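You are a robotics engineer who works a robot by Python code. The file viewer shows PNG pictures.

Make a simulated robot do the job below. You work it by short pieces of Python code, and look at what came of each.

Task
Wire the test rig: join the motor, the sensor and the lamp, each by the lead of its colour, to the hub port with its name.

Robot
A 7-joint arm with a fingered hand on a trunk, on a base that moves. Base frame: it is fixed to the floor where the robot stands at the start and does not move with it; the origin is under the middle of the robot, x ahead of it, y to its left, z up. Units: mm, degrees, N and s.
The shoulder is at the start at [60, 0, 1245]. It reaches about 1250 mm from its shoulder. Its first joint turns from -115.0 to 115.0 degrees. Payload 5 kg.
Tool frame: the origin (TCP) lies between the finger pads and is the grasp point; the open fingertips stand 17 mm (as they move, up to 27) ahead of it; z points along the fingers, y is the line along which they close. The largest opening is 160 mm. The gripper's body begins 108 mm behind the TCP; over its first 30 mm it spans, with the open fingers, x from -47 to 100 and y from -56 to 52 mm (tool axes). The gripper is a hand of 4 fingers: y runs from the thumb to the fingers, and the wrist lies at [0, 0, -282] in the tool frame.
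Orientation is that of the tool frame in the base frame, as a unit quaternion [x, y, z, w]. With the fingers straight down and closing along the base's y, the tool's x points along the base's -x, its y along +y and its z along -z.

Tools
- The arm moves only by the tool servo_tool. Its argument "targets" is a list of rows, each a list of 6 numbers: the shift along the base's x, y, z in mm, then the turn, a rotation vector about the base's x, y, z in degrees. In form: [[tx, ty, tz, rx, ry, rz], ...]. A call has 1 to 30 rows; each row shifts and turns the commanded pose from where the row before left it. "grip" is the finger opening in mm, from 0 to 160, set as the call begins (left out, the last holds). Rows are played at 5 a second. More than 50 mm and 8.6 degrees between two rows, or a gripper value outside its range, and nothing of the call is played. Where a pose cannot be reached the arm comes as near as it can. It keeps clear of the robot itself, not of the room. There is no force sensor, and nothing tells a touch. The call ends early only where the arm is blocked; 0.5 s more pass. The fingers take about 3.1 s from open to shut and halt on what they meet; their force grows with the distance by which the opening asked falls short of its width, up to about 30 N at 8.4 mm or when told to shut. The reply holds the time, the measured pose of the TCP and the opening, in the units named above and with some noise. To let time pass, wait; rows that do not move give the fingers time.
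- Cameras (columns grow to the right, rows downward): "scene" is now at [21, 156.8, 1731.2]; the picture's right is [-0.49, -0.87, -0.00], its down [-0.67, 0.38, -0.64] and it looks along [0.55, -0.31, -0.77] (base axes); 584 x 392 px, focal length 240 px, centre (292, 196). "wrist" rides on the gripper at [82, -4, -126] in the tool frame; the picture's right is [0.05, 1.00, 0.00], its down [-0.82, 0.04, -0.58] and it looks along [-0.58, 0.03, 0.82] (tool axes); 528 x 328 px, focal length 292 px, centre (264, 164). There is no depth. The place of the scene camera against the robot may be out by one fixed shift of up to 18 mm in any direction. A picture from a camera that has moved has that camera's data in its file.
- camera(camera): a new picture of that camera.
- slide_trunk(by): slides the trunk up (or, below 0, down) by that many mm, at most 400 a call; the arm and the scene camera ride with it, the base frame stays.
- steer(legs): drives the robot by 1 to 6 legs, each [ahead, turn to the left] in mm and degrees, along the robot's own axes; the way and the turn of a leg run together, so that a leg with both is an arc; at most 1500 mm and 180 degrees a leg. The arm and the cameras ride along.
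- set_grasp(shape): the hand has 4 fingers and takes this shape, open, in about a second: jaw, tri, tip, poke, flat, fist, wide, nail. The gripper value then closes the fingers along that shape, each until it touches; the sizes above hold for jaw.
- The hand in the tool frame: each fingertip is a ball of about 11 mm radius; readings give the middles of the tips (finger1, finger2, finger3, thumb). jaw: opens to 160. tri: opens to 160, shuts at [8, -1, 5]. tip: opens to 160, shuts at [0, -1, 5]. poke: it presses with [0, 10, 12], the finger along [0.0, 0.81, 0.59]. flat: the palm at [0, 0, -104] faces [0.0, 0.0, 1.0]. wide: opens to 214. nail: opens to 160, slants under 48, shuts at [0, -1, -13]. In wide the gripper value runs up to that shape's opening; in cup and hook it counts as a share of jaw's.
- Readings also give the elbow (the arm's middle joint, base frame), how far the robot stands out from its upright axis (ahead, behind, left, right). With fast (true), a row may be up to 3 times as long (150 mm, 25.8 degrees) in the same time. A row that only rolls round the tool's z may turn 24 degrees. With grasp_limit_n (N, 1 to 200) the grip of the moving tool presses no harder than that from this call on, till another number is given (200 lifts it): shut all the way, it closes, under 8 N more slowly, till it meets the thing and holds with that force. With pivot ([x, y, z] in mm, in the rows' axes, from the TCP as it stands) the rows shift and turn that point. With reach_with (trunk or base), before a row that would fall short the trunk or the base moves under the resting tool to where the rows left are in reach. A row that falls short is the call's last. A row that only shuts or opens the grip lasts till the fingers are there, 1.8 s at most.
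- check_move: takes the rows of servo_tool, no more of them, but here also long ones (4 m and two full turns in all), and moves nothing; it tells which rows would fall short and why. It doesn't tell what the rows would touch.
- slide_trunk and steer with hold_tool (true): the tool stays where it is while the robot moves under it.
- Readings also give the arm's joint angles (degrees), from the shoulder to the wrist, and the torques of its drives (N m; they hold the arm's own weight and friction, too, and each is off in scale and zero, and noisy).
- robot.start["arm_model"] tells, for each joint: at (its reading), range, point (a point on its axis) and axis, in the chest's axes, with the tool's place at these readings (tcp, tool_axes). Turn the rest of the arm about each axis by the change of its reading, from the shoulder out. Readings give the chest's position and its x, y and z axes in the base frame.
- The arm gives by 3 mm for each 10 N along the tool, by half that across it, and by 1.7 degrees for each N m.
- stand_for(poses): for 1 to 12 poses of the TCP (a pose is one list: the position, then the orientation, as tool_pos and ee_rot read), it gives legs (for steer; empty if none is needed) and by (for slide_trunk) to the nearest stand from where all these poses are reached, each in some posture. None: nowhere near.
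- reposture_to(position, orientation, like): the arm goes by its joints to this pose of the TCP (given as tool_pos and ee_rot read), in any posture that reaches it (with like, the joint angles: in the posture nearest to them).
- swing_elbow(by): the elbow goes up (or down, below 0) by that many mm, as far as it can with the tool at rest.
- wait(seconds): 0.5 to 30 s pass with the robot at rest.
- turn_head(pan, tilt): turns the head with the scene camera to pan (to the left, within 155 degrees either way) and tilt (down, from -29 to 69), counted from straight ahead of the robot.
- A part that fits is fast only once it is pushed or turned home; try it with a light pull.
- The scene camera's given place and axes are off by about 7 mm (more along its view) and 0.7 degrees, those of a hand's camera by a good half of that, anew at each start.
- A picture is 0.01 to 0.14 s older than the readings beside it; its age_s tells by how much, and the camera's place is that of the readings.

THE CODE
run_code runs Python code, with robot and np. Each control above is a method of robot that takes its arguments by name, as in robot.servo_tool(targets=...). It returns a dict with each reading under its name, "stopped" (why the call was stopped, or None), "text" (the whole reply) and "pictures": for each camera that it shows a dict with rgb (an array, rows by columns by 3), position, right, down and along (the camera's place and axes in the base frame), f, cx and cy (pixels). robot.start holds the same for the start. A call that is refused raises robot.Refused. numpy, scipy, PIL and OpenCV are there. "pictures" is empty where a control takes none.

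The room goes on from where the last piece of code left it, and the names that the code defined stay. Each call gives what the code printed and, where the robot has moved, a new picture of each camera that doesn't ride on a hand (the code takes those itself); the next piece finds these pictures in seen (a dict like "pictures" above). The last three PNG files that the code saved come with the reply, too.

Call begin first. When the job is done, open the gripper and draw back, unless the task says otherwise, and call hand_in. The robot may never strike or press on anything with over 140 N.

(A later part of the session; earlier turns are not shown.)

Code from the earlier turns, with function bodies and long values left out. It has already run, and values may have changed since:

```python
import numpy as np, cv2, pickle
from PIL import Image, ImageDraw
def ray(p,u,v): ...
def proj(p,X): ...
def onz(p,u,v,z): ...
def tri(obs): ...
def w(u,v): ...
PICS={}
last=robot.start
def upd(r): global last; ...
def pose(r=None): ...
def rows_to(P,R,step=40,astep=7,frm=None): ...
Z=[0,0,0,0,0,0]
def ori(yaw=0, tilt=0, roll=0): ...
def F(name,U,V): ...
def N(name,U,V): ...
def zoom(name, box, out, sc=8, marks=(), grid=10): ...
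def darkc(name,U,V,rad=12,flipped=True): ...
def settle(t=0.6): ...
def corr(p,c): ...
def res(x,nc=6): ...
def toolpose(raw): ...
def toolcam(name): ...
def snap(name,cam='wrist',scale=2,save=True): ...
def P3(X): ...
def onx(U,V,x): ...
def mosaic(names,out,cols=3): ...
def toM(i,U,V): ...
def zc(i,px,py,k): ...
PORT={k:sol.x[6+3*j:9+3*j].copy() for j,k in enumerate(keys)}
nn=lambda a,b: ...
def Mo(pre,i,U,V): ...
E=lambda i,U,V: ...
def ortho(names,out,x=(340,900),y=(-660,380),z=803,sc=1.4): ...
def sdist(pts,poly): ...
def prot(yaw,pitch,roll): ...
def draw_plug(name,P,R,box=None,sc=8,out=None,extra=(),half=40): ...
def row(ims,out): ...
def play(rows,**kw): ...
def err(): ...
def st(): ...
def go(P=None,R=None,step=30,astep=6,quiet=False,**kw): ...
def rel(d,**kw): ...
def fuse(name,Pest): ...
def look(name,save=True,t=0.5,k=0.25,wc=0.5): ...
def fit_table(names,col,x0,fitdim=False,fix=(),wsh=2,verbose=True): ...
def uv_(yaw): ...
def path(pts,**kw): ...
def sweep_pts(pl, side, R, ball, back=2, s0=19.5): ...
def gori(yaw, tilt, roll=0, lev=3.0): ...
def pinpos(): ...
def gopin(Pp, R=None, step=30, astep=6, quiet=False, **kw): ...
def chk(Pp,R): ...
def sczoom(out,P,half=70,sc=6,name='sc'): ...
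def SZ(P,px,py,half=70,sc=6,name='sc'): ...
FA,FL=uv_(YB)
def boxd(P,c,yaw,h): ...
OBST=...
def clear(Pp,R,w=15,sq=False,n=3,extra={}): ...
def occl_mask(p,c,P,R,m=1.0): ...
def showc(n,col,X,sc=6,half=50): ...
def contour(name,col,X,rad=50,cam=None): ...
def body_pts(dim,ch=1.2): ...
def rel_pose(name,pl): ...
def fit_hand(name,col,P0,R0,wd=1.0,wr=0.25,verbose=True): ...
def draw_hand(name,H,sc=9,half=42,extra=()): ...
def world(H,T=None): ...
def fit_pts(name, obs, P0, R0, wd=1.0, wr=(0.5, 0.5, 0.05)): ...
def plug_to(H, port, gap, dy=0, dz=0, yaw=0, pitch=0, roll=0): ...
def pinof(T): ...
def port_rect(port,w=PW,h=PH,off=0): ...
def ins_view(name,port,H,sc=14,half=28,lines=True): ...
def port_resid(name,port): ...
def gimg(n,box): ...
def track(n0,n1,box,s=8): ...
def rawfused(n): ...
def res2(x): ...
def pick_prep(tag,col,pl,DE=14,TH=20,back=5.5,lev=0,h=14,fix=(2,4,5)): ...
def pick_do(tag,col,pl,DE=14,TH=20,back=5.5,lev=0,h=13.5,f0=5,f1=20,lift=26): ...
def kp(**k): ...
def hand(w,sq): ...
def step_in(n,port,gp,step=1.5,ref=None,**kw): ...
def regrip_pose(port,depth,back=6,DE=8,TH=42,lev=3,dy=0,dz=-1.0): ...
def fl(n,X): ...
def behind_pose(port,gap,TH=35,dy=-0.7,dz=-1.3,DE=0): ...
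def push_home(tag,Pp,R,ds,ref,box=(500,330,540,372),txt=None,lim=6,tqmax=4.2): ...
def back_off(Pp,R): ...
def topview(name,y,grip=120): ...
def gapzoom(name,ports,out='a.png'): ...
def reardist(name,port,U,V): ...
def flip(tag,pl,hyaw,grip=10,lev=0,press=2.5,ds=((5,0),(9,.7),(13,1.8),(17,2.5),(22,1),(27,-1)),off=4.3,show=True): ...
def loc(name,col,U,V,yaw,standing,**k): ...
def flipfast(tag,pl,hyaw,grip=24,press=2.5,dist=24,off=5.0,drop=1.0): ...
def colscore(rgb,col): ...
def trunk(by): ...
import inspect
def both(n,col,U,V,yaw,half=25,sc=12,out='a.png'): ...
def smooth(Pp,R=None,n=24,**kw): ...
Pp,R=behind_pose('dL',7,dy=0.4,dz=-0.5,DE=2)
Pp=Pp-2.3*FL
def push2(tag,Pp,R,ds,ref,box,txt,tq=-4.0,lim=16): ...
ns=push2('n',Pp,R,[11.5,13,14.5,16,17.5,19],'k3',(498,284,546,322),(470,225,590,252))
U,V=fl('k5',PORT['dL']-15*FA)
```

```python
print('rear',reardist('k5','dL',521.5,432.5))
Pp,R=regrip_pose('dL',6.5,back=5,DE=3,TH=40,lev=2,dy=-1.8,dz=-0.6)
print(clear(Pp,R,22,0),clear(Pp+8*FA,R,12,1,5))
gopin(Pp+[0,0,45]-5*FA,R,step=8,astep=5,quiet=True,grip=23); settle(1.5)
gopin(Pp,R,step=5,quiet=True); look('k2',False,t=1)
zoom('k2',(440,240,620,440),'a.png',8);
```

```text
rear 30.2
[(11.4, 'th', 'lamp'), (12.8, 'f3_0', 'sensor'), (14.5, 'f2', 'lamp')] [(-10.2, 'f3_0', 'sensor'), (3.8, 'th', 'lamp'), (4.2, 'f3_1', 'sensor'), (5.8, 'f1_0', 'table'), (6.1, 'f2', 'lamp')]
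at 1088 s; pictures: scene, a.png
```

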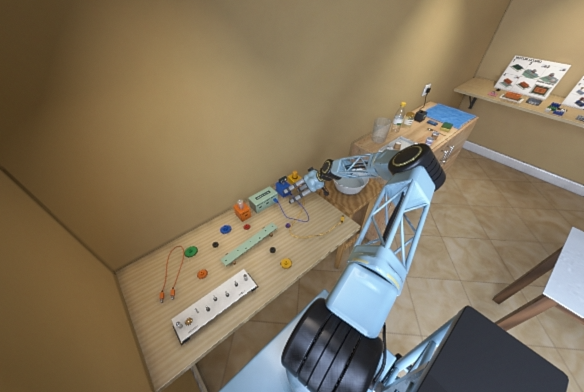

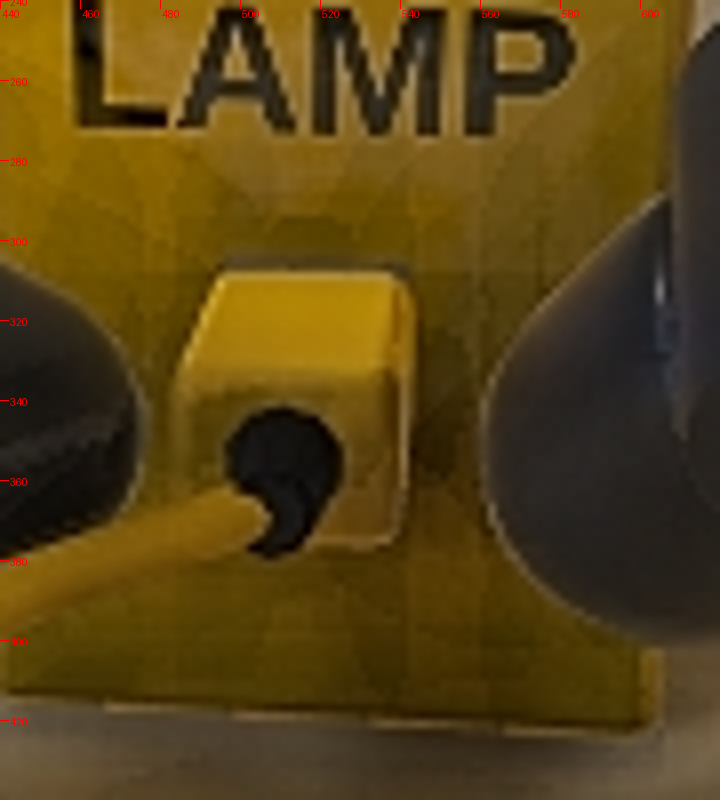

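```python
Pp,R=regrip_pose('dL',6.5,back=5,DE=6,TH=40,lev=2,dy=-0.2,dz=-0.6)
gopin(Pp,R,step=2,astep=2,quiet=True); look('k2',False,t=.5)
play([Z],grip=0,grasp_limit_n=20); look('k3',False,t=2.5,k=0); print(last['width'],last['fingertips'],last['joint torques'])
ns=push2('n',Pp,R,[2,4,6,8,9.5,11],'k3',(500,335,540,378),(470,243,585,275),tq=-4.2,lim=8)
row([zoom(n,(440,230,620,430),None,4) for n in ['k2','k3']+ns[-3:]],'a.png')
```

```text
10.7 [[29.4, 96.3, 3.8], [-0.4, 15.1, 6.1], [-29.8, 94.0, 5.0], [0.1, -16.9, 3.5]] [0.62, -50.75, 18.37, -6.69, 0.51, -0.47, -0.4]
2 moved -0.3 err [-2.4 -1.2 -0.8] w 10.7 tq [-50.43, 20.4, -7.13, 0.8, -1.18, -0.18] rear [0.  0.5] txt [-1. -1.]
4 moved 0.9 err [-3.2 -0.5 -0.6] w 10.7 tq [-51.38, 23.07, -7.75, 0.99, -2.09, -0.38] rear [-0.5  0.5] txt [-1.5  0. ]
6 moved 1.1 err [-4.9 -1.2  0.3] w 10.7 tq [-52.21, 24.78, -7.42, 1.2, -2.62, -0.19] rear [-0.5  1.5] txt [-2.5 -1.5]
8 moved 1.4 err [-6.6 -0.9 -0.4] w 10.7 tq [-52.58, 26.28, -8.56, 1.39, -3.38, -0.27] rear [-1.  2.] txt [-4.  -1.5]
9.5 moved 1.6 err [-8.  -0.9 -0.1] w 10.7 tq [-53.27, 26.9, -9.01, 1.34, -3.7, -0.24] rear [-1.5  1.5] txt [-4.  0.]
11 moved 3.3 err [-7.7 -0.7 -0.5] w 10.7 tq [-53.34, 26.4, -8.98, 1.32, -3.55, -0.28] rear [-2.   1.5] txt [-3.5  1. ]
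at 1100 s; pictures: scene, a.png
```

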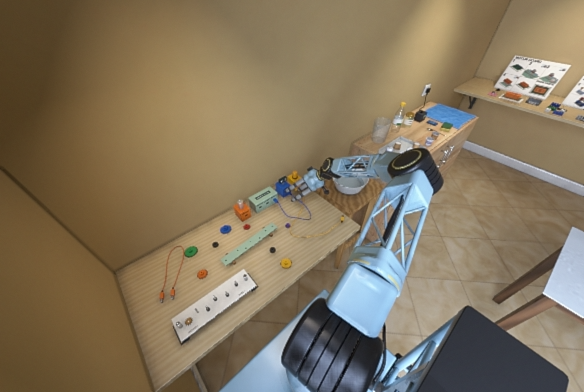

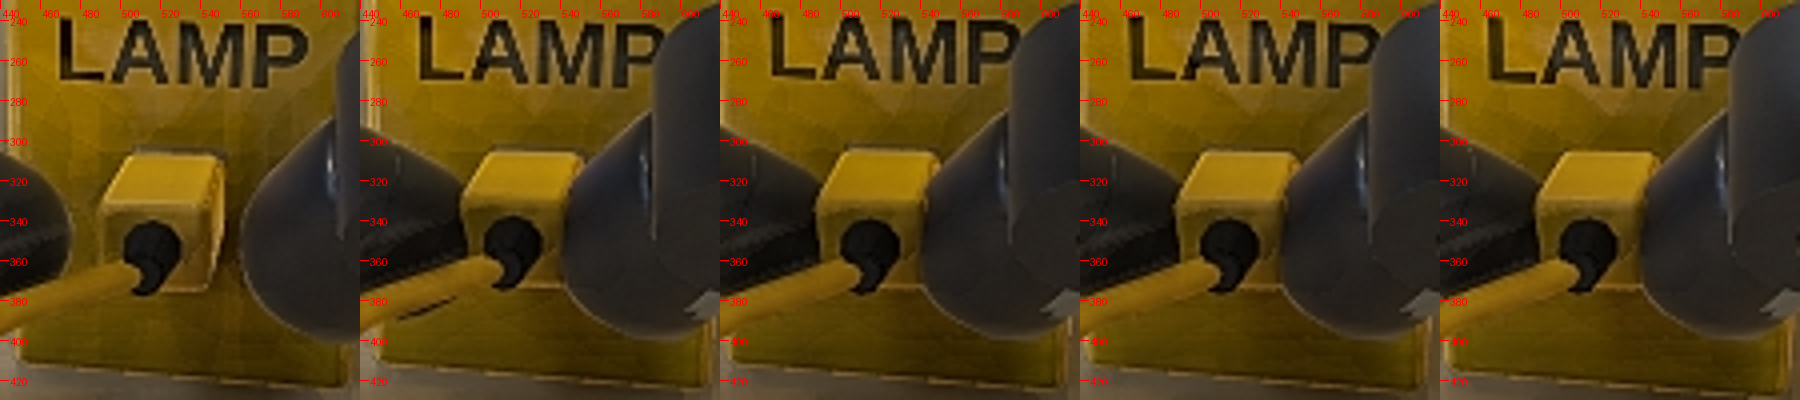

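```python
ns=push2('n',Pp,R,[12.5,14,15.5,17],'k3',(500,335,540,378),(470,243,585,275),tq=-4.5,lim=8)
print(last['fingertips'])
row([zoom(n,(440,230,620,430),None,5) for n in ns[-4:]],'a.png')
```

```text
12.5 moved 5.4 err [-7.1 -0.9 -0.5] w 10.7 tq [-51.29, 25.49, -7.32, 1.45, -3.39, -0.07] rear [-2.5  1. ] txt [-4.5  2. ]
14 moved 5.5 err [-8.5 -0.9 -0.5] w 10.7 tq [-51.87, 27.05, -7.15, 1.62, -3.36, -0.14] rear [-2.5  1. ] txt [-4.5  1.5]
15.5 moved 6.2 err [-9.3 -0.7 -0.4] w 10.7 tq [-52.34, 28.52, -8.11, 1.7, -3.97, -0.05] rear [-3.5  1. ] txt [-4.5  2. ]
17 moved 5.5 err [-11.5  -0.1  -0.7] w 11.0 tq [-53.83, 31.08, -8.46, 1.86, -4.79, -0.14] rear [-5.  1.] txt [-5.   2.5]
[[29.4, 96.3, 3.8], [-0.4, 15.1, 6.1], [-30.2, 94.9, 5.0], [0.2, -15.9, 3.6]]
at 1105 s; pictures: scene, a.png
```

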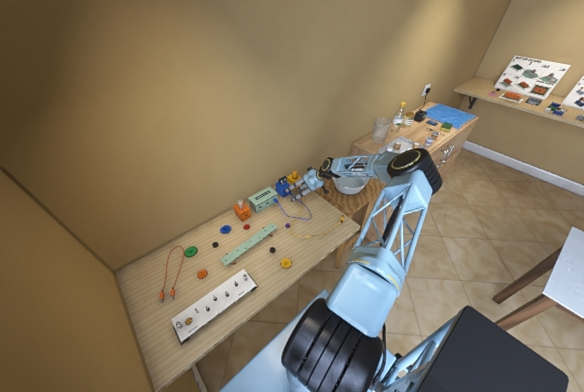

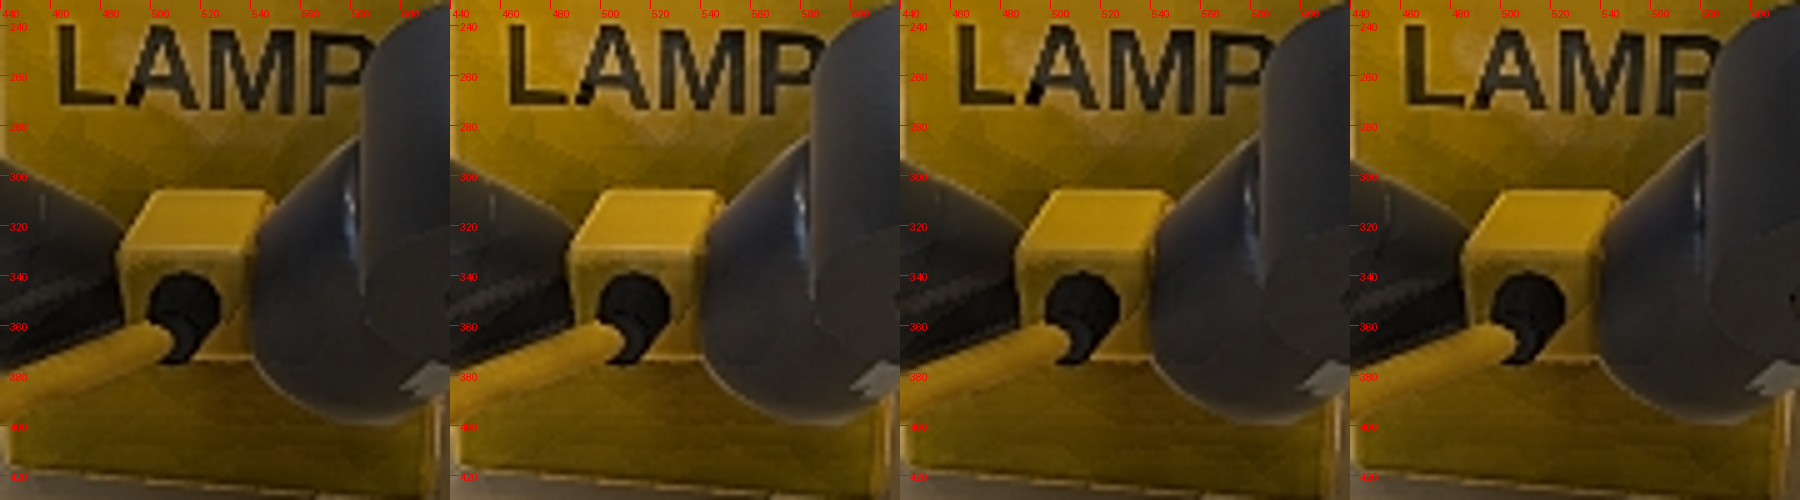

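```python
push_home('n',Pp,R,[11,7.2],'k3',box=(500,335,540,378),lim=20)
play([Z],grip=24,grasp_limit_n=200); settle(2.5); print(last['fingertips'])
rel(-1*FA+[0,0,32],step=6,quiet=True); rel(-20*FA+[0,0,25],step=8,quiet=True)
topview('j7',-538); gapzoom('j7',['dS','dL']); snap('j7')
```

```text
11 moved 5.7 err [-5.3 -0.3  0.2] w 10.9 tq [-51.8, 24.02, -8.03, 1.34, -2.54, -0.09] rear [-5.   0.5] txt 
7.2 moved 5.4 err [-1.8 -0.2  0.1] w 10.6 tq [-50.41, 20.42, -6.75, 0.82, -1.0, -0.26] rear [-4.  0.] txt 
[[29.6, 121.8, -12.3], [0.4, 22.7, 6.7], [-30.0, 122.7, -11.6], [0.4, -24.0, 3.9]]
at 1121 s; pictures: scene, a.png, j7.png
```

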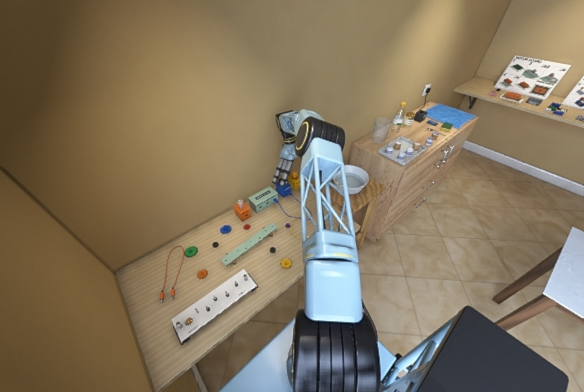

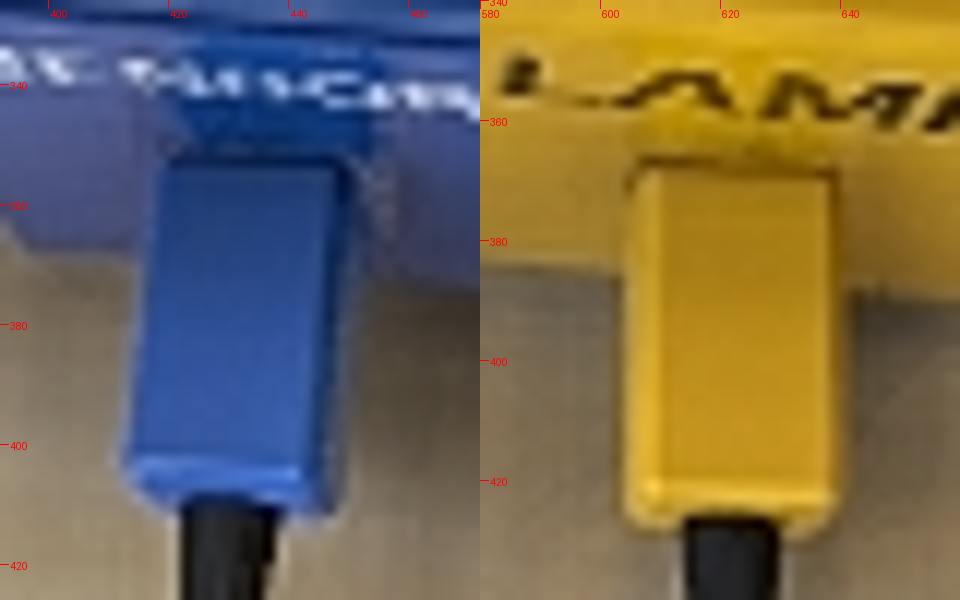

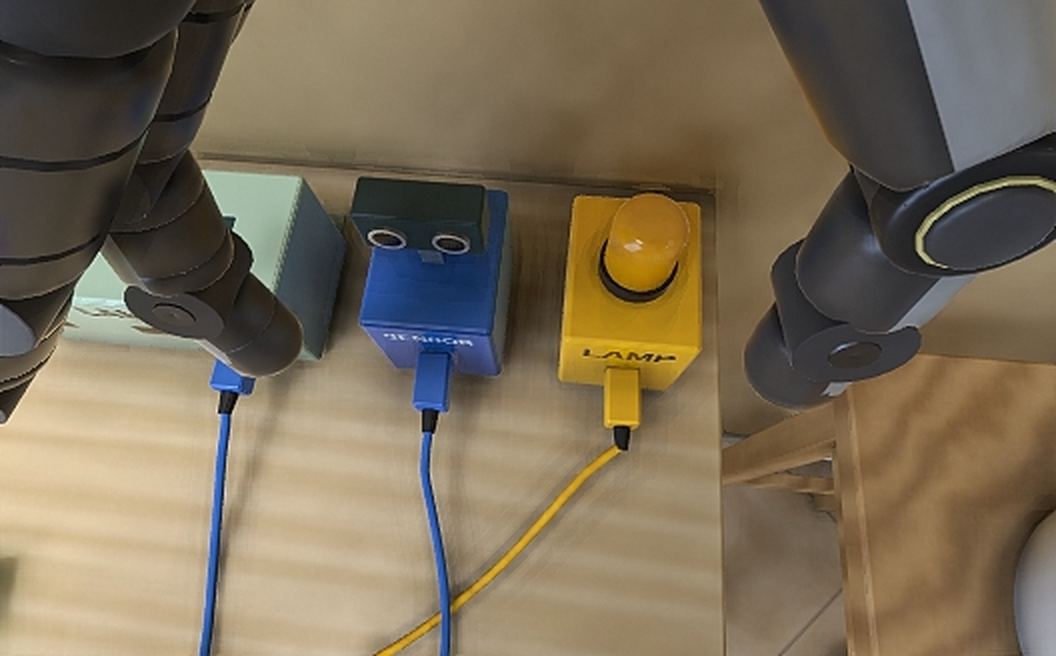

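```python
print('dS',reardist('j7','dS',428,402.5),'dL',reardist('j7','dL',623,421))
gopin([620,-500,1000],gori(0,-15,lev=0),step=15,quiet=True); gopin([500,-480,1020],gori(0,-15,lev=0),step=15,quiet=True); look('m2')
sczoom('a.png',np.array([560,-470,820.]),half=50,sc=10)
```

```text
dS 26.8 dL 27.8
at 1126 s; pictures: scene, m2.png, a.png
```

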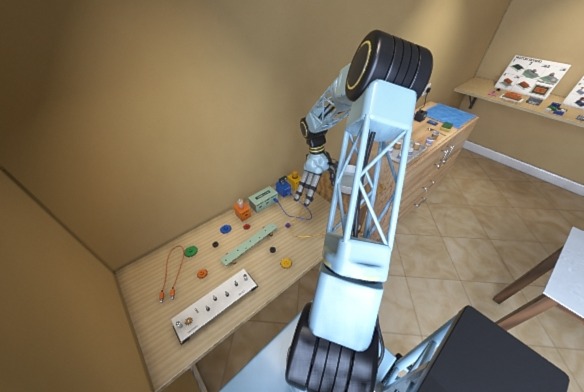

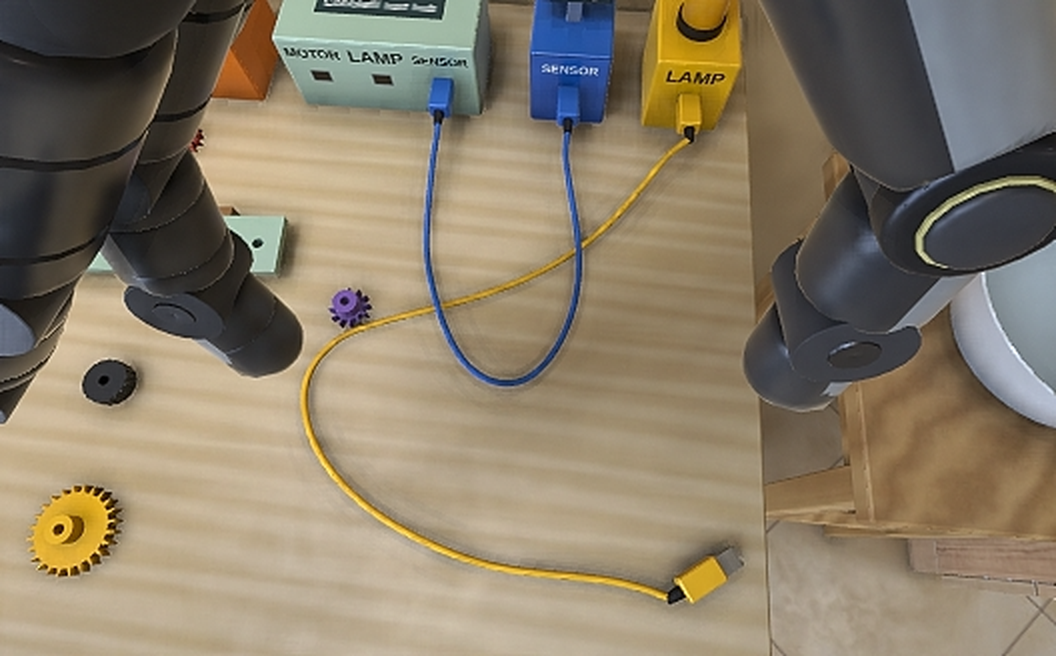

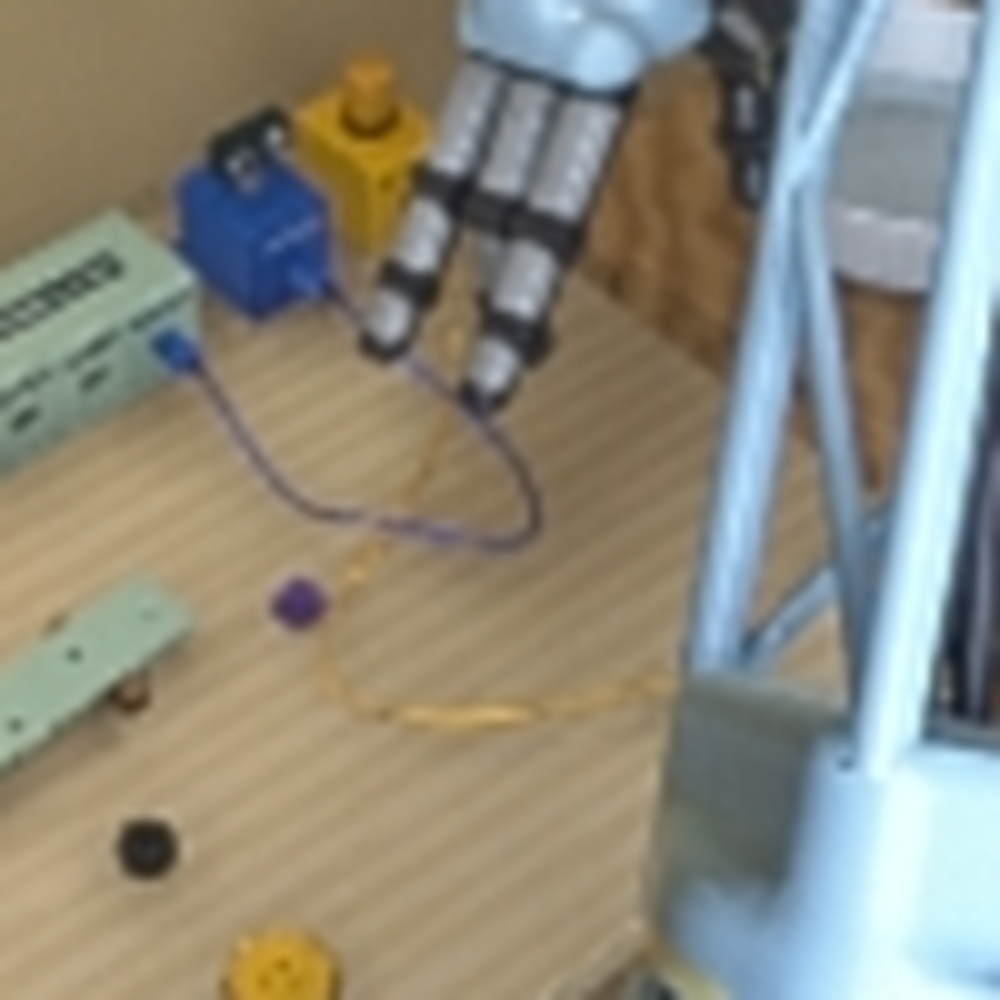

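```python
G0=PORT['pg']; G1=onz(*F('m2',344,298),815.1); print(G0,G1,np.linalg.norm(G1-G0))
L=[]
for n,p in PICS.items():
    try:
        if p['rgb'].shape[1]!=528: continue
        U,V=fl(n,G0); d=np.linalg.norm(G0-p['position'])
        if (G0-p['position'])@p['along']>0 and 20<U<1036 and 20<V<636:
            u,v=proj(p,G0-[0,0,7]); pa=p['rgb'][int(v)-3:int(v)+4,int(u)-3:int(u)+4].astype(float).mean((0,1))
            if pa[2]>pa[1]*1.25 and pa[0]>pa[1]*1.1: L.append((round(d),n))
    except Exception as e: pass
L.sort(); print(L)
ims=[]
for d,n in L[:5]:
    U,V=fl(n,G0-[0,0,6]); h=int(22*584/d); ims.append(zoom(n,(U-h,V-h,U+h,V+h),None,12).resize((330,330)))
U,V=fl('m2',G1-[0,0,6]); h=36; ims.append(zoom('m2',(U-h,V-h,U+h,V+h),None,12).resize((330,330)))
row(ims,'a.png')
```

```text
[ 518.472 -363.667  815.13 ] [ 594.563 -353.653  815.1  ] 76.7473443757148
[(170, 'f7'), (172, 'f6'), (175, 'f5'), (177, 'f4'), (179, 'f3'), (183, 'f1'), (187, 'f0'), (193, 'ua'), (194, 'f2'), (216, 'y2'), (217, 'fe'), (224, 'g0'), (228, 'd3'), (228, 'd4'), (236, 'd2'), (249, 'd5'), (253, 'd0'), (259, 'y1'), (286, 'x6'), (312, 'e0'), (334, 'w1'), (335, 'sh_nail'), (335, 'sh_tip'), (335, 'sh_tri'), (337, 'e1'), (359, 'y0'), (366, 'kw'), (421, 'k9'), (473, 'l0'), (480, 'ku'), (550, 'kt'), (556, 'kb'), (571, 'kc'), (617, 'l1'), (642, 'ks'), (645, 'kd'), (704, 'ke'), (714, 'l2'), (738, 'kf'), (755, 'kr'), (758, 'kg'), (777, 'kh'), (798, 'ki'), (798, 'kj'), (798, 'kk'), (798, 'kl'), (798, 'km'), (800, 'kq'), (828, 'kp'), (851, 'kn'), (851, 'ko')]
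at 1126 s; pictures: a.png
```

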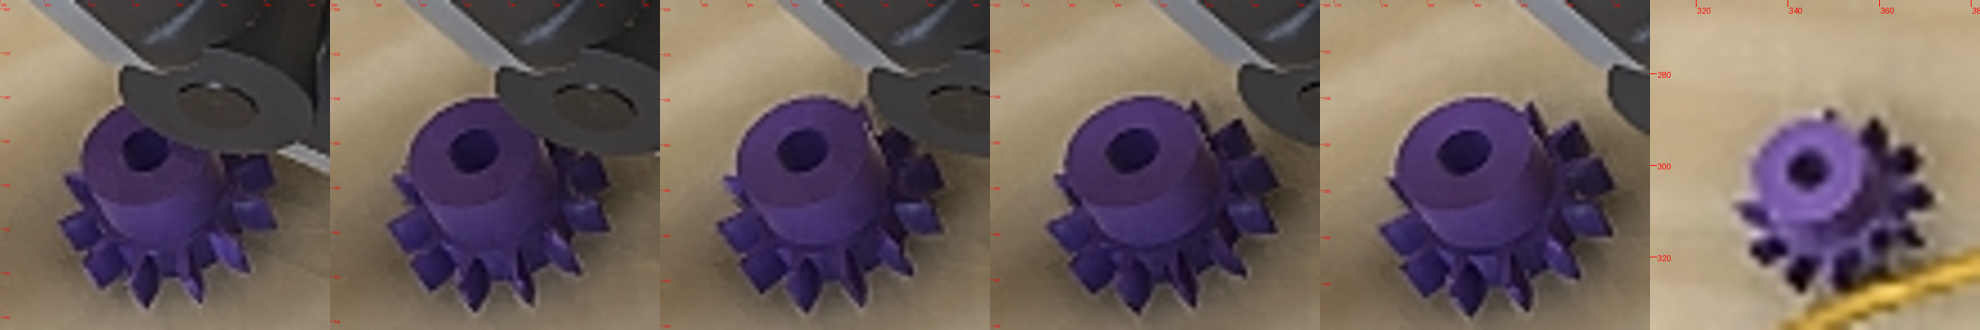

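```python
def full(n,out): Image.fromarray(PICS[n]['rgb']).rotate(180).resize((1056,656),Image.LANCZOS).save(out)
def orth(n,c,half,z,sc):
    p=PICS[n]; N=int(2*half*sc); ii,jj=np.mgrid[0:N,0:N]
    X=np.stack([c[0]+half-(ii+.5)/sc,c[1]+half-(jj+.5)/sc,np.full(ii.shape,float(z))],-1)-p['position']
    w=X@p['along']; u=p['cx']+p['f']*(X@p['right'])/w; v=p['cy']+p['f']*(X@p['down'])/w
    return cv2.remap(p['rgb'],(u-.5).astype(np.float32),(v-.5).astype(np.float32),cv2.INTER_CUBIC)
def og(n,c=(560,-460),half=220,z=803,sc=2):
    im=Image.fromarray(orth(n,c,half,z,sc)); d=ImageDraw.Draw(im)
    for x in range(350,800,50):
        y_=(c[0]+half-x)*sc; d.line([(0,y_),(8,y_)],fill='red'); d.text((10,y_-5),str(x),fill='red')
    for y in range(-650,-240,50):
        x_=(c[1]+half-y)*sc; d.line([(x_,0),(x_,8)],fill='red'); d.text((x_-10,10),str(y),fill='red')
    x_,y_=(c[1]+half-G0[1])*sc,(c[0]+half-G0[0])*sc; d.ellipse([x_-27,y_-27,x_+27,y_+27],outline='lime')
    return im
row([og('ka2'),og('m2')],'a.png')
```

```text
at 1126 s; pictures: a.png
```

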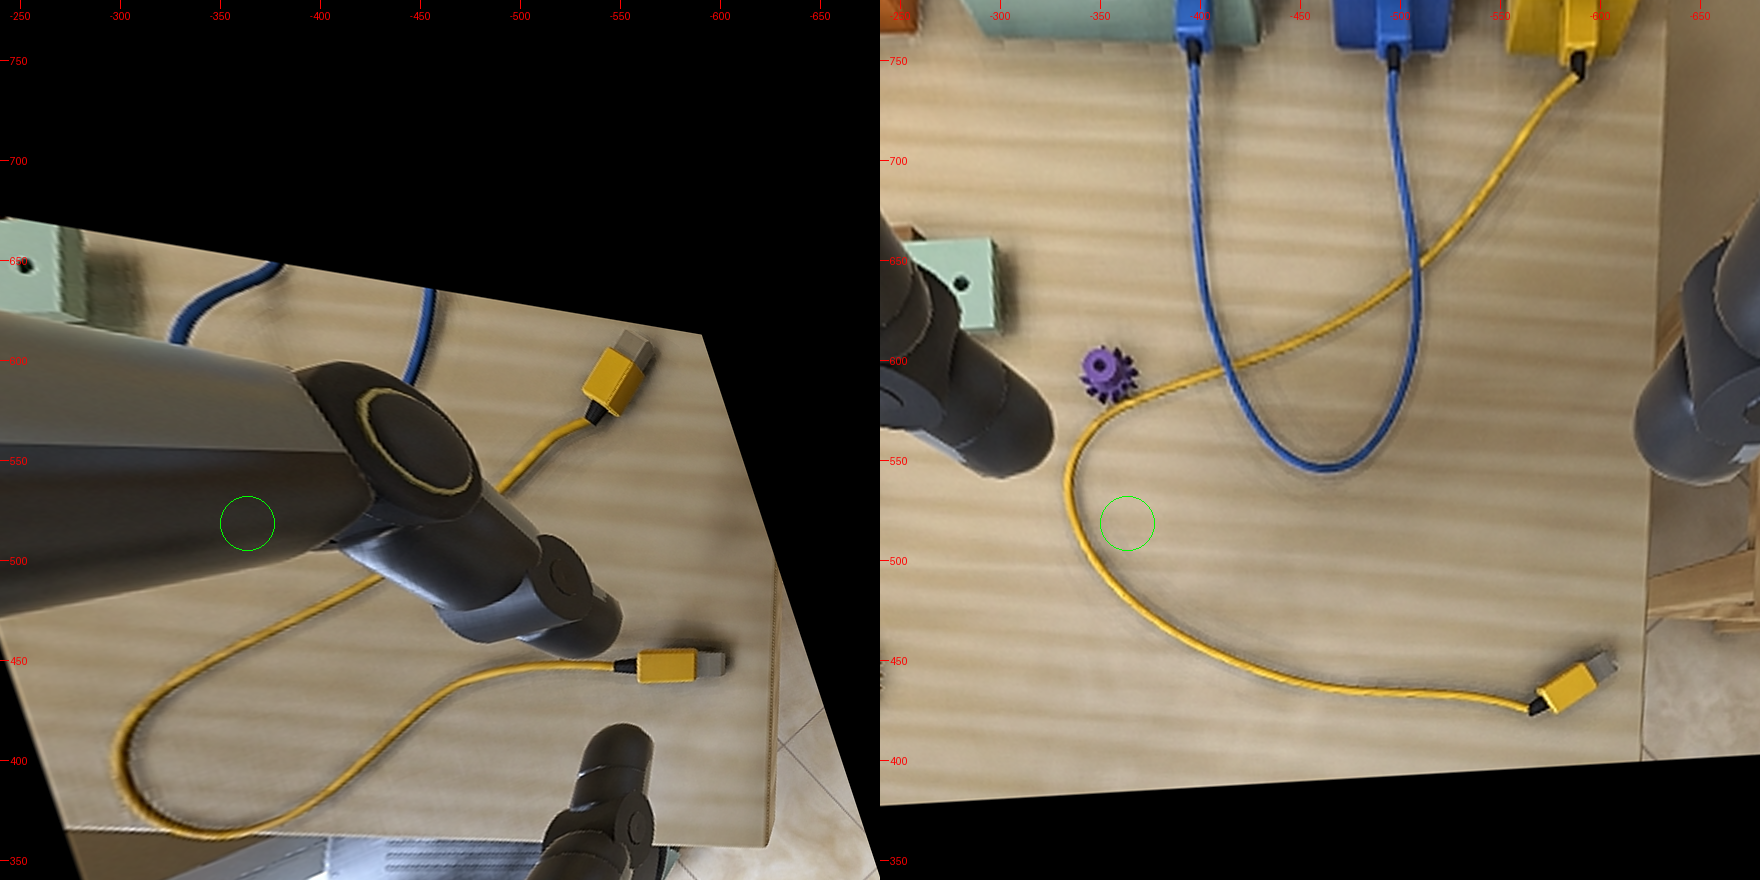

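```python
from scipy.interpolate import CubicSpline
C0=np.array([(570,-534),(559,-512.5),(535,-490),(507.5,-460),(491.5,-432.5),(472.5,-390),(446,-340),(425,-310),(400,-300.5),(375,-312.5),(362.5,-350),(375,-390),(402.5,-425),(436.5,-465),(447,-500),(447.5,-547.5)])
C1=np.array([(718,-579.5),(706,-565),(680,-544),(655,-520),(627.5,-485),(606.5,-445),(591,-400),(577.5,-362.5),(562.5,-342.5),(537.5,-334.5),(505,-342.5),(479,-365),(456,-400),(439,-450),(434,-500),(432,-535),(425,-565)])
def resamp(C,N=1200):
    s=np.r_[0,np.cumsum(np.linalg.norm(np.diff(C,axis=0),axis=1))]; Q=CubicSpline(s,C)(np.linspace(0,s[-1],4000)); s2=np.r_[0,np.cumsum(np.linalg.norm(np.diff(Q,axis=0),axis=1))]
    t=np.linspace(0,s2[-1],N); return np.c_[np.interp(t,s2,Q[:,0]),np.interp(t,s2,Q[:,1])],s2[-1]
Q0,L0=resamp(C0); Q1,L1=resamp(C1); print(L0,L1); Q1b=Q1
th0=np.unwrap(np.arctan2(*np.diff(Q0,axis=0).T[::-1])); th1=np.unwrap(np.arctan2(*np.diff(Q1,axis=0).T[::-1]))
def shape(t,mode):
    if mode=='lin': return Q0*(1-t)+Q1*t
    ta=t if mode=='ang' else (t**.6 if mode=='early' else t**1.6)
    th=th0*(1-ta)+th1*ta; ds=(L0*(1-t)+L1*t)/1199
    return Q0[0]*(1-t)+Q1[0]*t+np.r_[[[0,0]],np.cumsum(ds*np.c_[np.cos(th),np.sin(th)],0)]
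for mode in ('lin','ang','early','late'):
  for slip in (0,1):
    g=G0[:2].copy(); rg=13.3; rot=0; Qp=shape(0,mode); first=None
    for t in np.linspace(0,1,1500)[1:]:
        Q=shape(t,mode); d=np.linalg.norm(Q[:700]-g,axis=1); i=d.argmin()
        if d[i]<rg+2.3:
            n=(g-Q[i])/d[i]; tg=np.array([-n[1],n[0]]); v=Q[i]-Qp[i]
            if first is None: first=(round(t,2),round(i*L0/1200))
            vt=v@tg; fr=0.3 if slip else 0.0   # share of the tangential motion that carries the gear
            g=g+n*(rg+2.3-d[i])+fr*vt*tg; rot+=-(1-fr)*vt/rg
        Qp=Q
    print(mode,slip,'first',first,'last s',round(i*L0/1200),'end',g.round(0),'rot',round(np.degrees(rot)))
print(G1)
```

```text
590.2434322009645 595.8665995690201
lin 0 first (np.float64(0.37), 220) last s 283 end [ 576. -333.] rot 298
lin 1 first (np.float64(0.37), 220) last s 264 end [ 590. -353.] rot 192
ang 0 first (np.float64(0.37), 220) last s 283 end [ 576. -333.] rot 301
ang 1 first (np.float64(0.37), 220) last s 264 end [ 590. -353.] rot 194
early 0 first (np.float64(0.39), 223) last s 282 end [ 577. -335.] rot 284
early 1 first (np.float64(0.39), 223) last s 264 end [ 591. -354.] rot 183
late 0 first (np.float64(0.36), 217) last s 284 end [ 574. -332.] rot 319
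late 1 first (np.float64(0.36), 217) last s 264 end [ 590. -353.] rot 205
[ 594.563 -353.653  815.1  ]
at 1126 s; pictures: none, as the robot has not moved
```

```python
import time
N=30
def nodes(C):
    Q,L=resamp(C,N+1); return Q,L
n0,L0=nodes(C0); n1,L1=nodes(C1); LL=598.
a0=np.unwrap(np.arctan2(*np.diff(n0,axis=0).T[::-1])); aB0=np.radians(270)
PATH=np.array([[570,-534,806],[567,-538,828],[584,-552,856],[682,-577,853],[682,-578,831],[712,-579,831],[718,-579.5,832]],float)
seg=np.linalg.norm(np.diff(PATH,axis=0),axis=1); sP=np.r_[0,np.cumsum(seg)]; tt=np.arange(0,sP[-1],1.5); AP=np.stack([np.interp(tt,sP,PATH[:,k]) for k in range(3)],1)
TRI=np.tril(np.ones((N+1,N+1)))
def simrod(lc,al,mg,mp,cr,kj=0.05,rg=13.3,ell=150):
    # friction per mm of cable = 1 ; EI = lc^3
    ds=L0/N; EI=lc**3; a=np.r_[a0,aB0]; k0=np.diff(a)*al; k0[-1]=0
    K=np.full(N,EI/ds); K[-1]*=kj
    D=np.diff(np.eye(N+1),axis=0); HK=D.T@(K[:,None]*D)
    g=G0[:2].copy(); rot=0; first=None; sl=np.arange(1,N+2)*ds
    def pos(a,A):
        h=A[2]-803; ln=np.r_[np.full(N,LL/N if False else ds),28.]; w=np.exp(-((sl-ds/2)/ell*1.6)**2); w[-1]=0; ln=ln-w/w.sum()*(0.6*h*h/ell)+np.r_[np.full(N,(L1+3.5-L0)/N*min(1,(A[0]-570)/148)),0]
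        e=np.c_[np.cos(a),np.sin(a)]*ln[:,None]; return A[:2]+np.cumsum(e,0),e
    P,e=pos(a,AP[0])
    for A in AP[1:]:
        Pn,e=pos(a,A); off=Pn-P; Jx=TRI*(-e[:,1]); Jy=TRI*e[:,0]
        f=np.r_[np.full(N,ds),mp*.7]; f[N-1]+=mp*.3; h=A[2]-803; f=f*np.clip((sl-ell*(h/50)**.25*min(1,h/10))/40+.5,0.02,1)
        Pf=np.r_[[np.array(Pn[0]-e[0]-off[0])],P]; d=Pf[1:22]-Pf[:21]; u=np.clip(((g-Pf[:21])*d).sum(1)/(d*d).sum(1),0,1); cp=Pf[:21]+u[:,None]*d; di=np.linalg.norm(g-cp,axis=1); i=max(1,di.argmin())
        n=(g-cp[i])/di[i]; t=np.array([-n[1],n[0]]); gap=di[i]-rg-2.3
        Jc=np.array([Jx[i-1]*(1-u[i])+Jx[i]*u[i],Jy[i-1]*(1-u[i])+Jy[i]*u[i]]); oc=off[i-1]*(1-u[i])+off[i]*u[i]
        x=np.zeros(N+4); vn=np.full(N+1,1.); vg=1.; act=False
        for it in range(14):
            W=f/np.sqrt(vn**2+.01**2); Hh=np.zeros((N+4,N+4)); b=np.zeros(N+4)
            Hh[:N+1,:N+1]=HK+Jx.T@(W[:,None]*Jx)+Jy.T@(W[:,None]*Jy); b[:N+1]=-(D.T@(K*(np.diff(a)-k0)))-Jx.T@(W*off[:,0])-Jy.T@(W*off[:,1])
            wg=mg/np.sqrt(vg**2+.01**2); Hh[N+1,N+1]=Hh[N+2,N+2]=wg; Hh[N+3,N+3]=wg*(cr*rg)**2
            rn=np.r_[-n@Jc,n,0]; cn=gap-n@oc; rt=np.r_[-t@Jc,t,-rg]; ct=-t@oc
            xf=np.linalg.solve(Hh,b)
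            act=rn@xf+cn<0
            if act:
                kk=1e6; x=np.linalg.solve(Hh+kk*(np.outer(rn,rn)+np.outer(rt,rt)),b-kk*(rn*cn+rt*ct))
            else: x=xf
            vn=np.hypot(Jx@x[:N+1]+off[:,0],Jy@x[:N+1]+off[:,1]); vg=max(np.sqrt(x[N+1]**2+x[N+2]**2+(cr*rg*x[N+3])**2),0.02 if it>2 else 1)
        a=a+x[:N+1]; g=g+x[N+1:N+3]; rot+=x[N+3]; P,e=pos(a,A)
        if act and first is None: first=(round(A[0]),round((i+u[i])*ds))
    return P,g,np.degrees(rot),first,np.degrees(a[-1])
def score(r):
    P,g,rot,first,aB=r; es=np.sqrt(((P[4:N]-n1[5:])**2).sum(1).mean()); return es,np.linalg.norm(g-G1[:2])
t0=time.time()
for lc in (100,200,400):
  for al in (0,.5,.9):
    r=simrod(lc,al,200,300,.67); print(lc,al,np.round(score(r),1),r[1].round(0),round(r[2]),r[3],r[0][N-1].round(0),round(r[4]))
print(time.time()-t0)
```

```text
100 0 [50.  76.7] [ 518. -364.] 0 None [ 445. -545.] 281
100 0.5 [41.5 69.6] [ 526. -366.] 69 (677, 272) [ 449. -549.] 269
100 0.9 [37.1 62.9] [ 533. -365.] 88 (667, 270) [ 449. -549.] 267
200 0 [75.  69.7] [ 525. -358.] -17 (570, 179) [ 313. -582.] 275
200 0.5 [25.7 33.2] [ 562. -359.] 222 (605, 219) [ 408. -587.] 273
200 0.9 [25.8 17.8] [ 577. -358.] 181 (609, 228) [ 444. -588.] 245
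400 0 [170.   76.7] [ 518. -364.] 0 None [ 252. -208.] 140
400 0.5 [103.2  76.7] [ 518. -364.] 0 None [ 220. -494.] 191
400 0.9 [30.4 15.4] [ 579. -355.] 200 (605, 224) [ 435. -592.] 229
3.7857446670532227
at 1126 s; pictures: none, as the robot has not moved
```

```python
src=inspect.getsource(simrod).replace("kj=0.05,rg=13.3,ell=150","kj=0.05,be=0,rg=13.3,ell=150").replace("k0=np.diff(a)*al;","k0=np.diff(a)*al+be*np.r_[np.diff(a1),0];")
a1=np.unwrap(np.arctan2(*np.diff(n1,axis=0).T[::-1])); exec(src)
rng=np.random.default_rng(0); RES=[]; t0=time.time()
def runp(q):
    r=simrod(np.exp(q[0]),q[1],np.exp(q[2]),np.exp(q[3]),q[4],np.exp(q[5]),q[6]); s=score(r); RES.append((s[0]+.7*s[1],q,r,s))
while time.time()-t0<20:
    tot=rng.uniform(.6,1.1); fb=rng.uniform(0,1)
    runp(np.array([np.log(rng.uniform(150,400)),tot*(1-fb),np.log(rng.uniform(20,300)),np.log(rng.uniform(100,600)),rng.uniform(.6,1),np.log(rng.uniform(.005,.1)),tot*fb]))
while time.time()-t0<50:
    RES.sort(key=lambda r:r[0]); q=RES[rng.integers(0,5)][1]+rng.normal(size=7)*[.12,.06,.3,.3,.08,.4,.06]; q[4]=np.clip(q[4],.55,1.0); runp(q)
RES.sort(key=lambda r:r[0]); print(len(RES))
for c,q,r,s in RES[:14]: print(round(c,1),np.round(s,1),'lc',round(np.exp(q[0])),'al,be',q[[1,6]].round(2),'mg',round(np.exp(q[2])),'mp',round(np.exp(q[3])),'cr',round(q[4],2),'g',r[1].round(0),'rot',round(r[2]),r[3])
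```

```text
107
8.2 [3.6 6.5] lc 231 al,be [0.25 0.68] mg 32 mp 340 cr 0.57 g [ 589. -350.] rot 177 (610, 230)
8.4 [6.7 2.3] lc 283 al,be [0.26 0.64] mg 29 mp 427 cr 0.63 g [ 596. -352.] rot 182 (600, 222)
8.4 [2.6 8.3] lc 257 al,be [0.21 0.72] mg 19 mp 343 cr 0.55 g [ 588. -349.] rot 187 (609, 228)
9.1 [3.6 7.8] lc 277 al,be [0.08 0.96] mg 208 mp 415 cr 0.7 g [ 593. -361.] rot 159 (602, 226)
9.6 [6.3 4.7] lc 355 al,be [0.32 0.57] mg 29 mp 534 cr 0.55 g [ 593. -349.] rot 214 (597, 220)
10.5 [7.8 3.8] lc 424 al,be [0.35 0.54] mg 41 mp 733 cr 0.67 g [ 598. -355.] rot 189 (594, 218)
10.8 [7.2 5.1] lc 241 al,be [0.26 0.57] mg 37 mp 409 cr 0.61 g [ 593. -349.] rot 185 (605, 224)
12.2 [6.8 7.7] lc 228 al,be [0.23 0.66] mg 19 mp 357 cr 0.58 g [ 589. -348.] rot 178 (612, 230)
12.6 [7.8 6.8] lc 378 al,be [0.31 0.59] mg 38 mp 517 cr 0.75 g [ 589. -358.] rot 168 (605, 225)
13.2 [8.1 7.2] lc 231 al,be [0.24 0.54] mg 26 mp 398 cr 0.63 g [ 590. -348.] rot 184 (608, 225)
13.8 [8.6 7.4] lc 369 al,be [0.35 0.49] mg 26 mp 577 cr 0.86 g [ 593. -361.] rot 160 (600, 220)
13.8 [11.4  3.4] lc 204 al,be [0.24 0.62] mg 73 mp 444 cr 0.67 g [ 592. -351.] rot 151 (615, 232)
14.3 [10.4  5.6] lc 266 al,be [0.21 0.8 ] mg 19 mp 381 cr 0.55 g [ 600. -352.] rot 172 (605, 227)
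14.5 [8.3 8.9] lc 282 al,be [0.04 1.04] mg 201 mp 454 cr 0.68 g [ 599. -361.] rot 151 (600, 226)
at 1126 s; pictures: none, as the robot has not moved
```

```python
gopin([590,-354,930],gori(0,-20,lev=0),step=15,quiet=True,grip=80); gopin([600,-354,900],gori(0,-20,lev=0),step=10,quiet=True); look('pg1',False,t=1)
def gview(n,c,z=806.5): 
    im=Image.fromarray(orth(n,c,22,z,9)); d=ImageDraw.Draw(im); d.line([(198,188),(198,208)],fill='red'); d.line([(188,198),(208,198)],fill='red'); d.text((4,4),n,fill='red'); return im
row([gview(n,G0) for n in ('f2','y2','fe','k9')]+[gview('pg1',G1)],'a.png'); full('pg1','b.png')
```

```text
at 1131 s; pictures: scene, a.png, b.png
```

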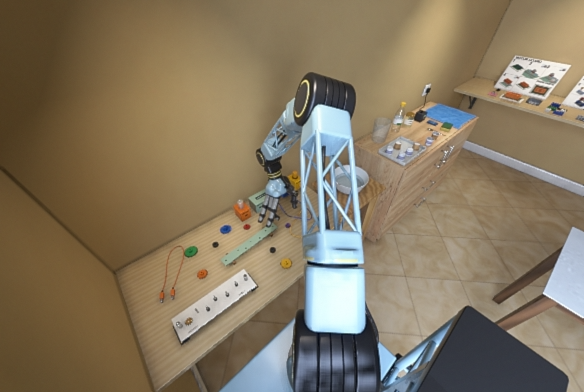

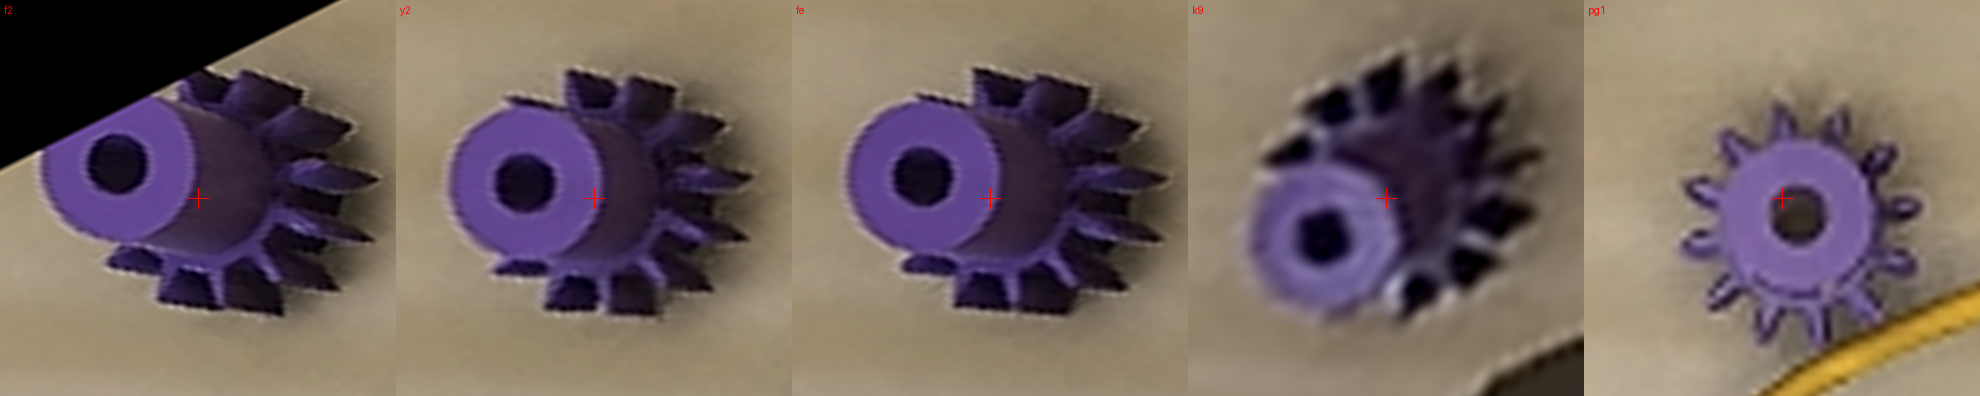

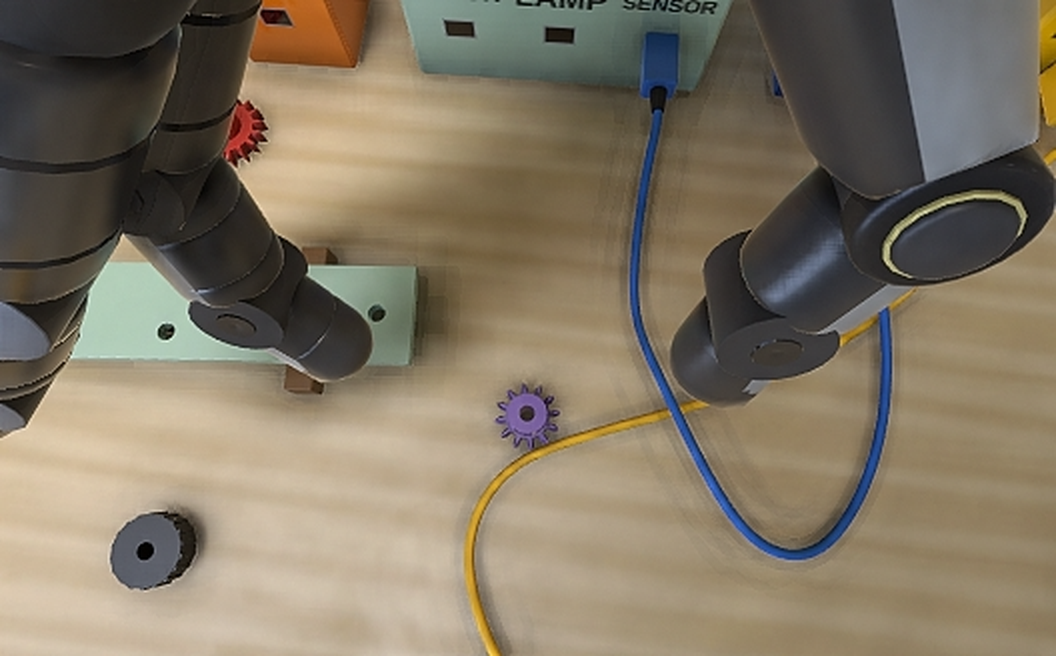

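```python
print([onz(*F('pg1',*q),802.3).round(1)[:2].tolist() for q in ((530,458),(495,485),(475,520),(470,560))], onz(*F('pg1',527,414),815.1))
play([Z],grip=9,grasp_limit_n=200); settle(1.5); th=np.array(last['fingertips'][3]); print(last['fingertips'])
Rr=gori(0,-8,lev=9)
print([ (Rr.apply(np.array(t)-th)).round(1) for t in last['fingertips']])
cab=onz(*F('pg1',478,512),802.3); print(cab)
Tc=cab*[1,1,0]+[0,0,835]-Rr.apply(th)
print(clear(pinof((Tc-[0,0,19],Rr)),Rr,9,0,4), clear(pinof((Tc+[22,-3,-19],Rr)),Rr,9,0,4))
```

```text
[[574.7, -357.6], [562.9, -343.8], [548.7, -336.6], [533.4, -335.9]] [ 591.353 -355.591  815.1  ]
[[29.4, 123.0, -13.1], [-0.7, 14.8, 5.8], [-30.7, 123.0, -12.5], [-0.4, -17.4, 3.9]]
[array([-24.1, 136. ,  42.5]), array([ 0.7, 32.1,  3.1]), array([ 35.3, 136.1,  33.6]), array([0., 0., 0.])]
[ 551.906 -337.605  802.3  ]
[(11.0, 'th', 'purple'), (12.0, 'thi', 'purple'), (17.2, 'thi', 'table'), (23.0, 'f2d', 'table')] [(17.2, 'thi', 'table'), (17.3, 'f3_0', 'bar'), (23.0, 'f2d', 'table'), (24.5, 'f2d', 'bar')]
at 1135 s; pictures: scene
```

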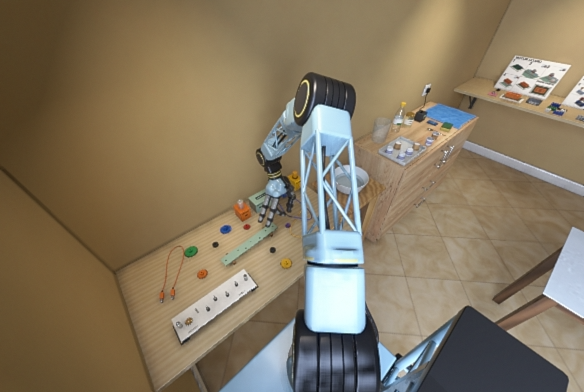

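```python
G1=np.array([591.4,-355.6,815.1]); OBST['purple']=(np.array([*G1[:2],808]),0,[14,14,8])
Rr=gori(-48,-8,lev=9)
def thumb_to(X,step=3): go(np.array(X,float)-Rr.apply(th),Rr,step=step,quiet=True)
X0=np.array([548.7,-336.6,0])
print(clear(pinof((X0+[0,0,816]-Rr.apply(th),Rr)),Rr,9,0,4))
thumb_to(X0+[0,0,870],12); thumb_to(X0+[0,0,826],8); print(look('t0').round(1))
for z in (819,817.5,816.3):
    thumb_to(X0+[0,0,z],1.5); print(z,look('t1',False,k=0,wc=0).round(1),last['joint torques'][1:4])
full('t1','a.png')
```

```text
[(14.4, 'f2d', 'bar'), (16.2, 'f2', 'purple'), (16.9, 'th', 'purple'), (17.2, 'thi', 'table')]
[ 0.1 -0.3 -0.6 -0.   0.   0. ]
819 [ 0.3 -0.9 -0.1 -0.   0.1  0. ] [-44.1, 10.47, -7.21]
817.5 [ 0.3 -0.3  0.3 -0.1  0.   0. ] [-43.38, 9.46, -7.65]
816.3 [ 0.1 -0.2  1.7 -0.1  0.1  0. ] [-41.73, 9.79, -7.09]
at 1143 s; pictures: scene, t0.png, a.png
```

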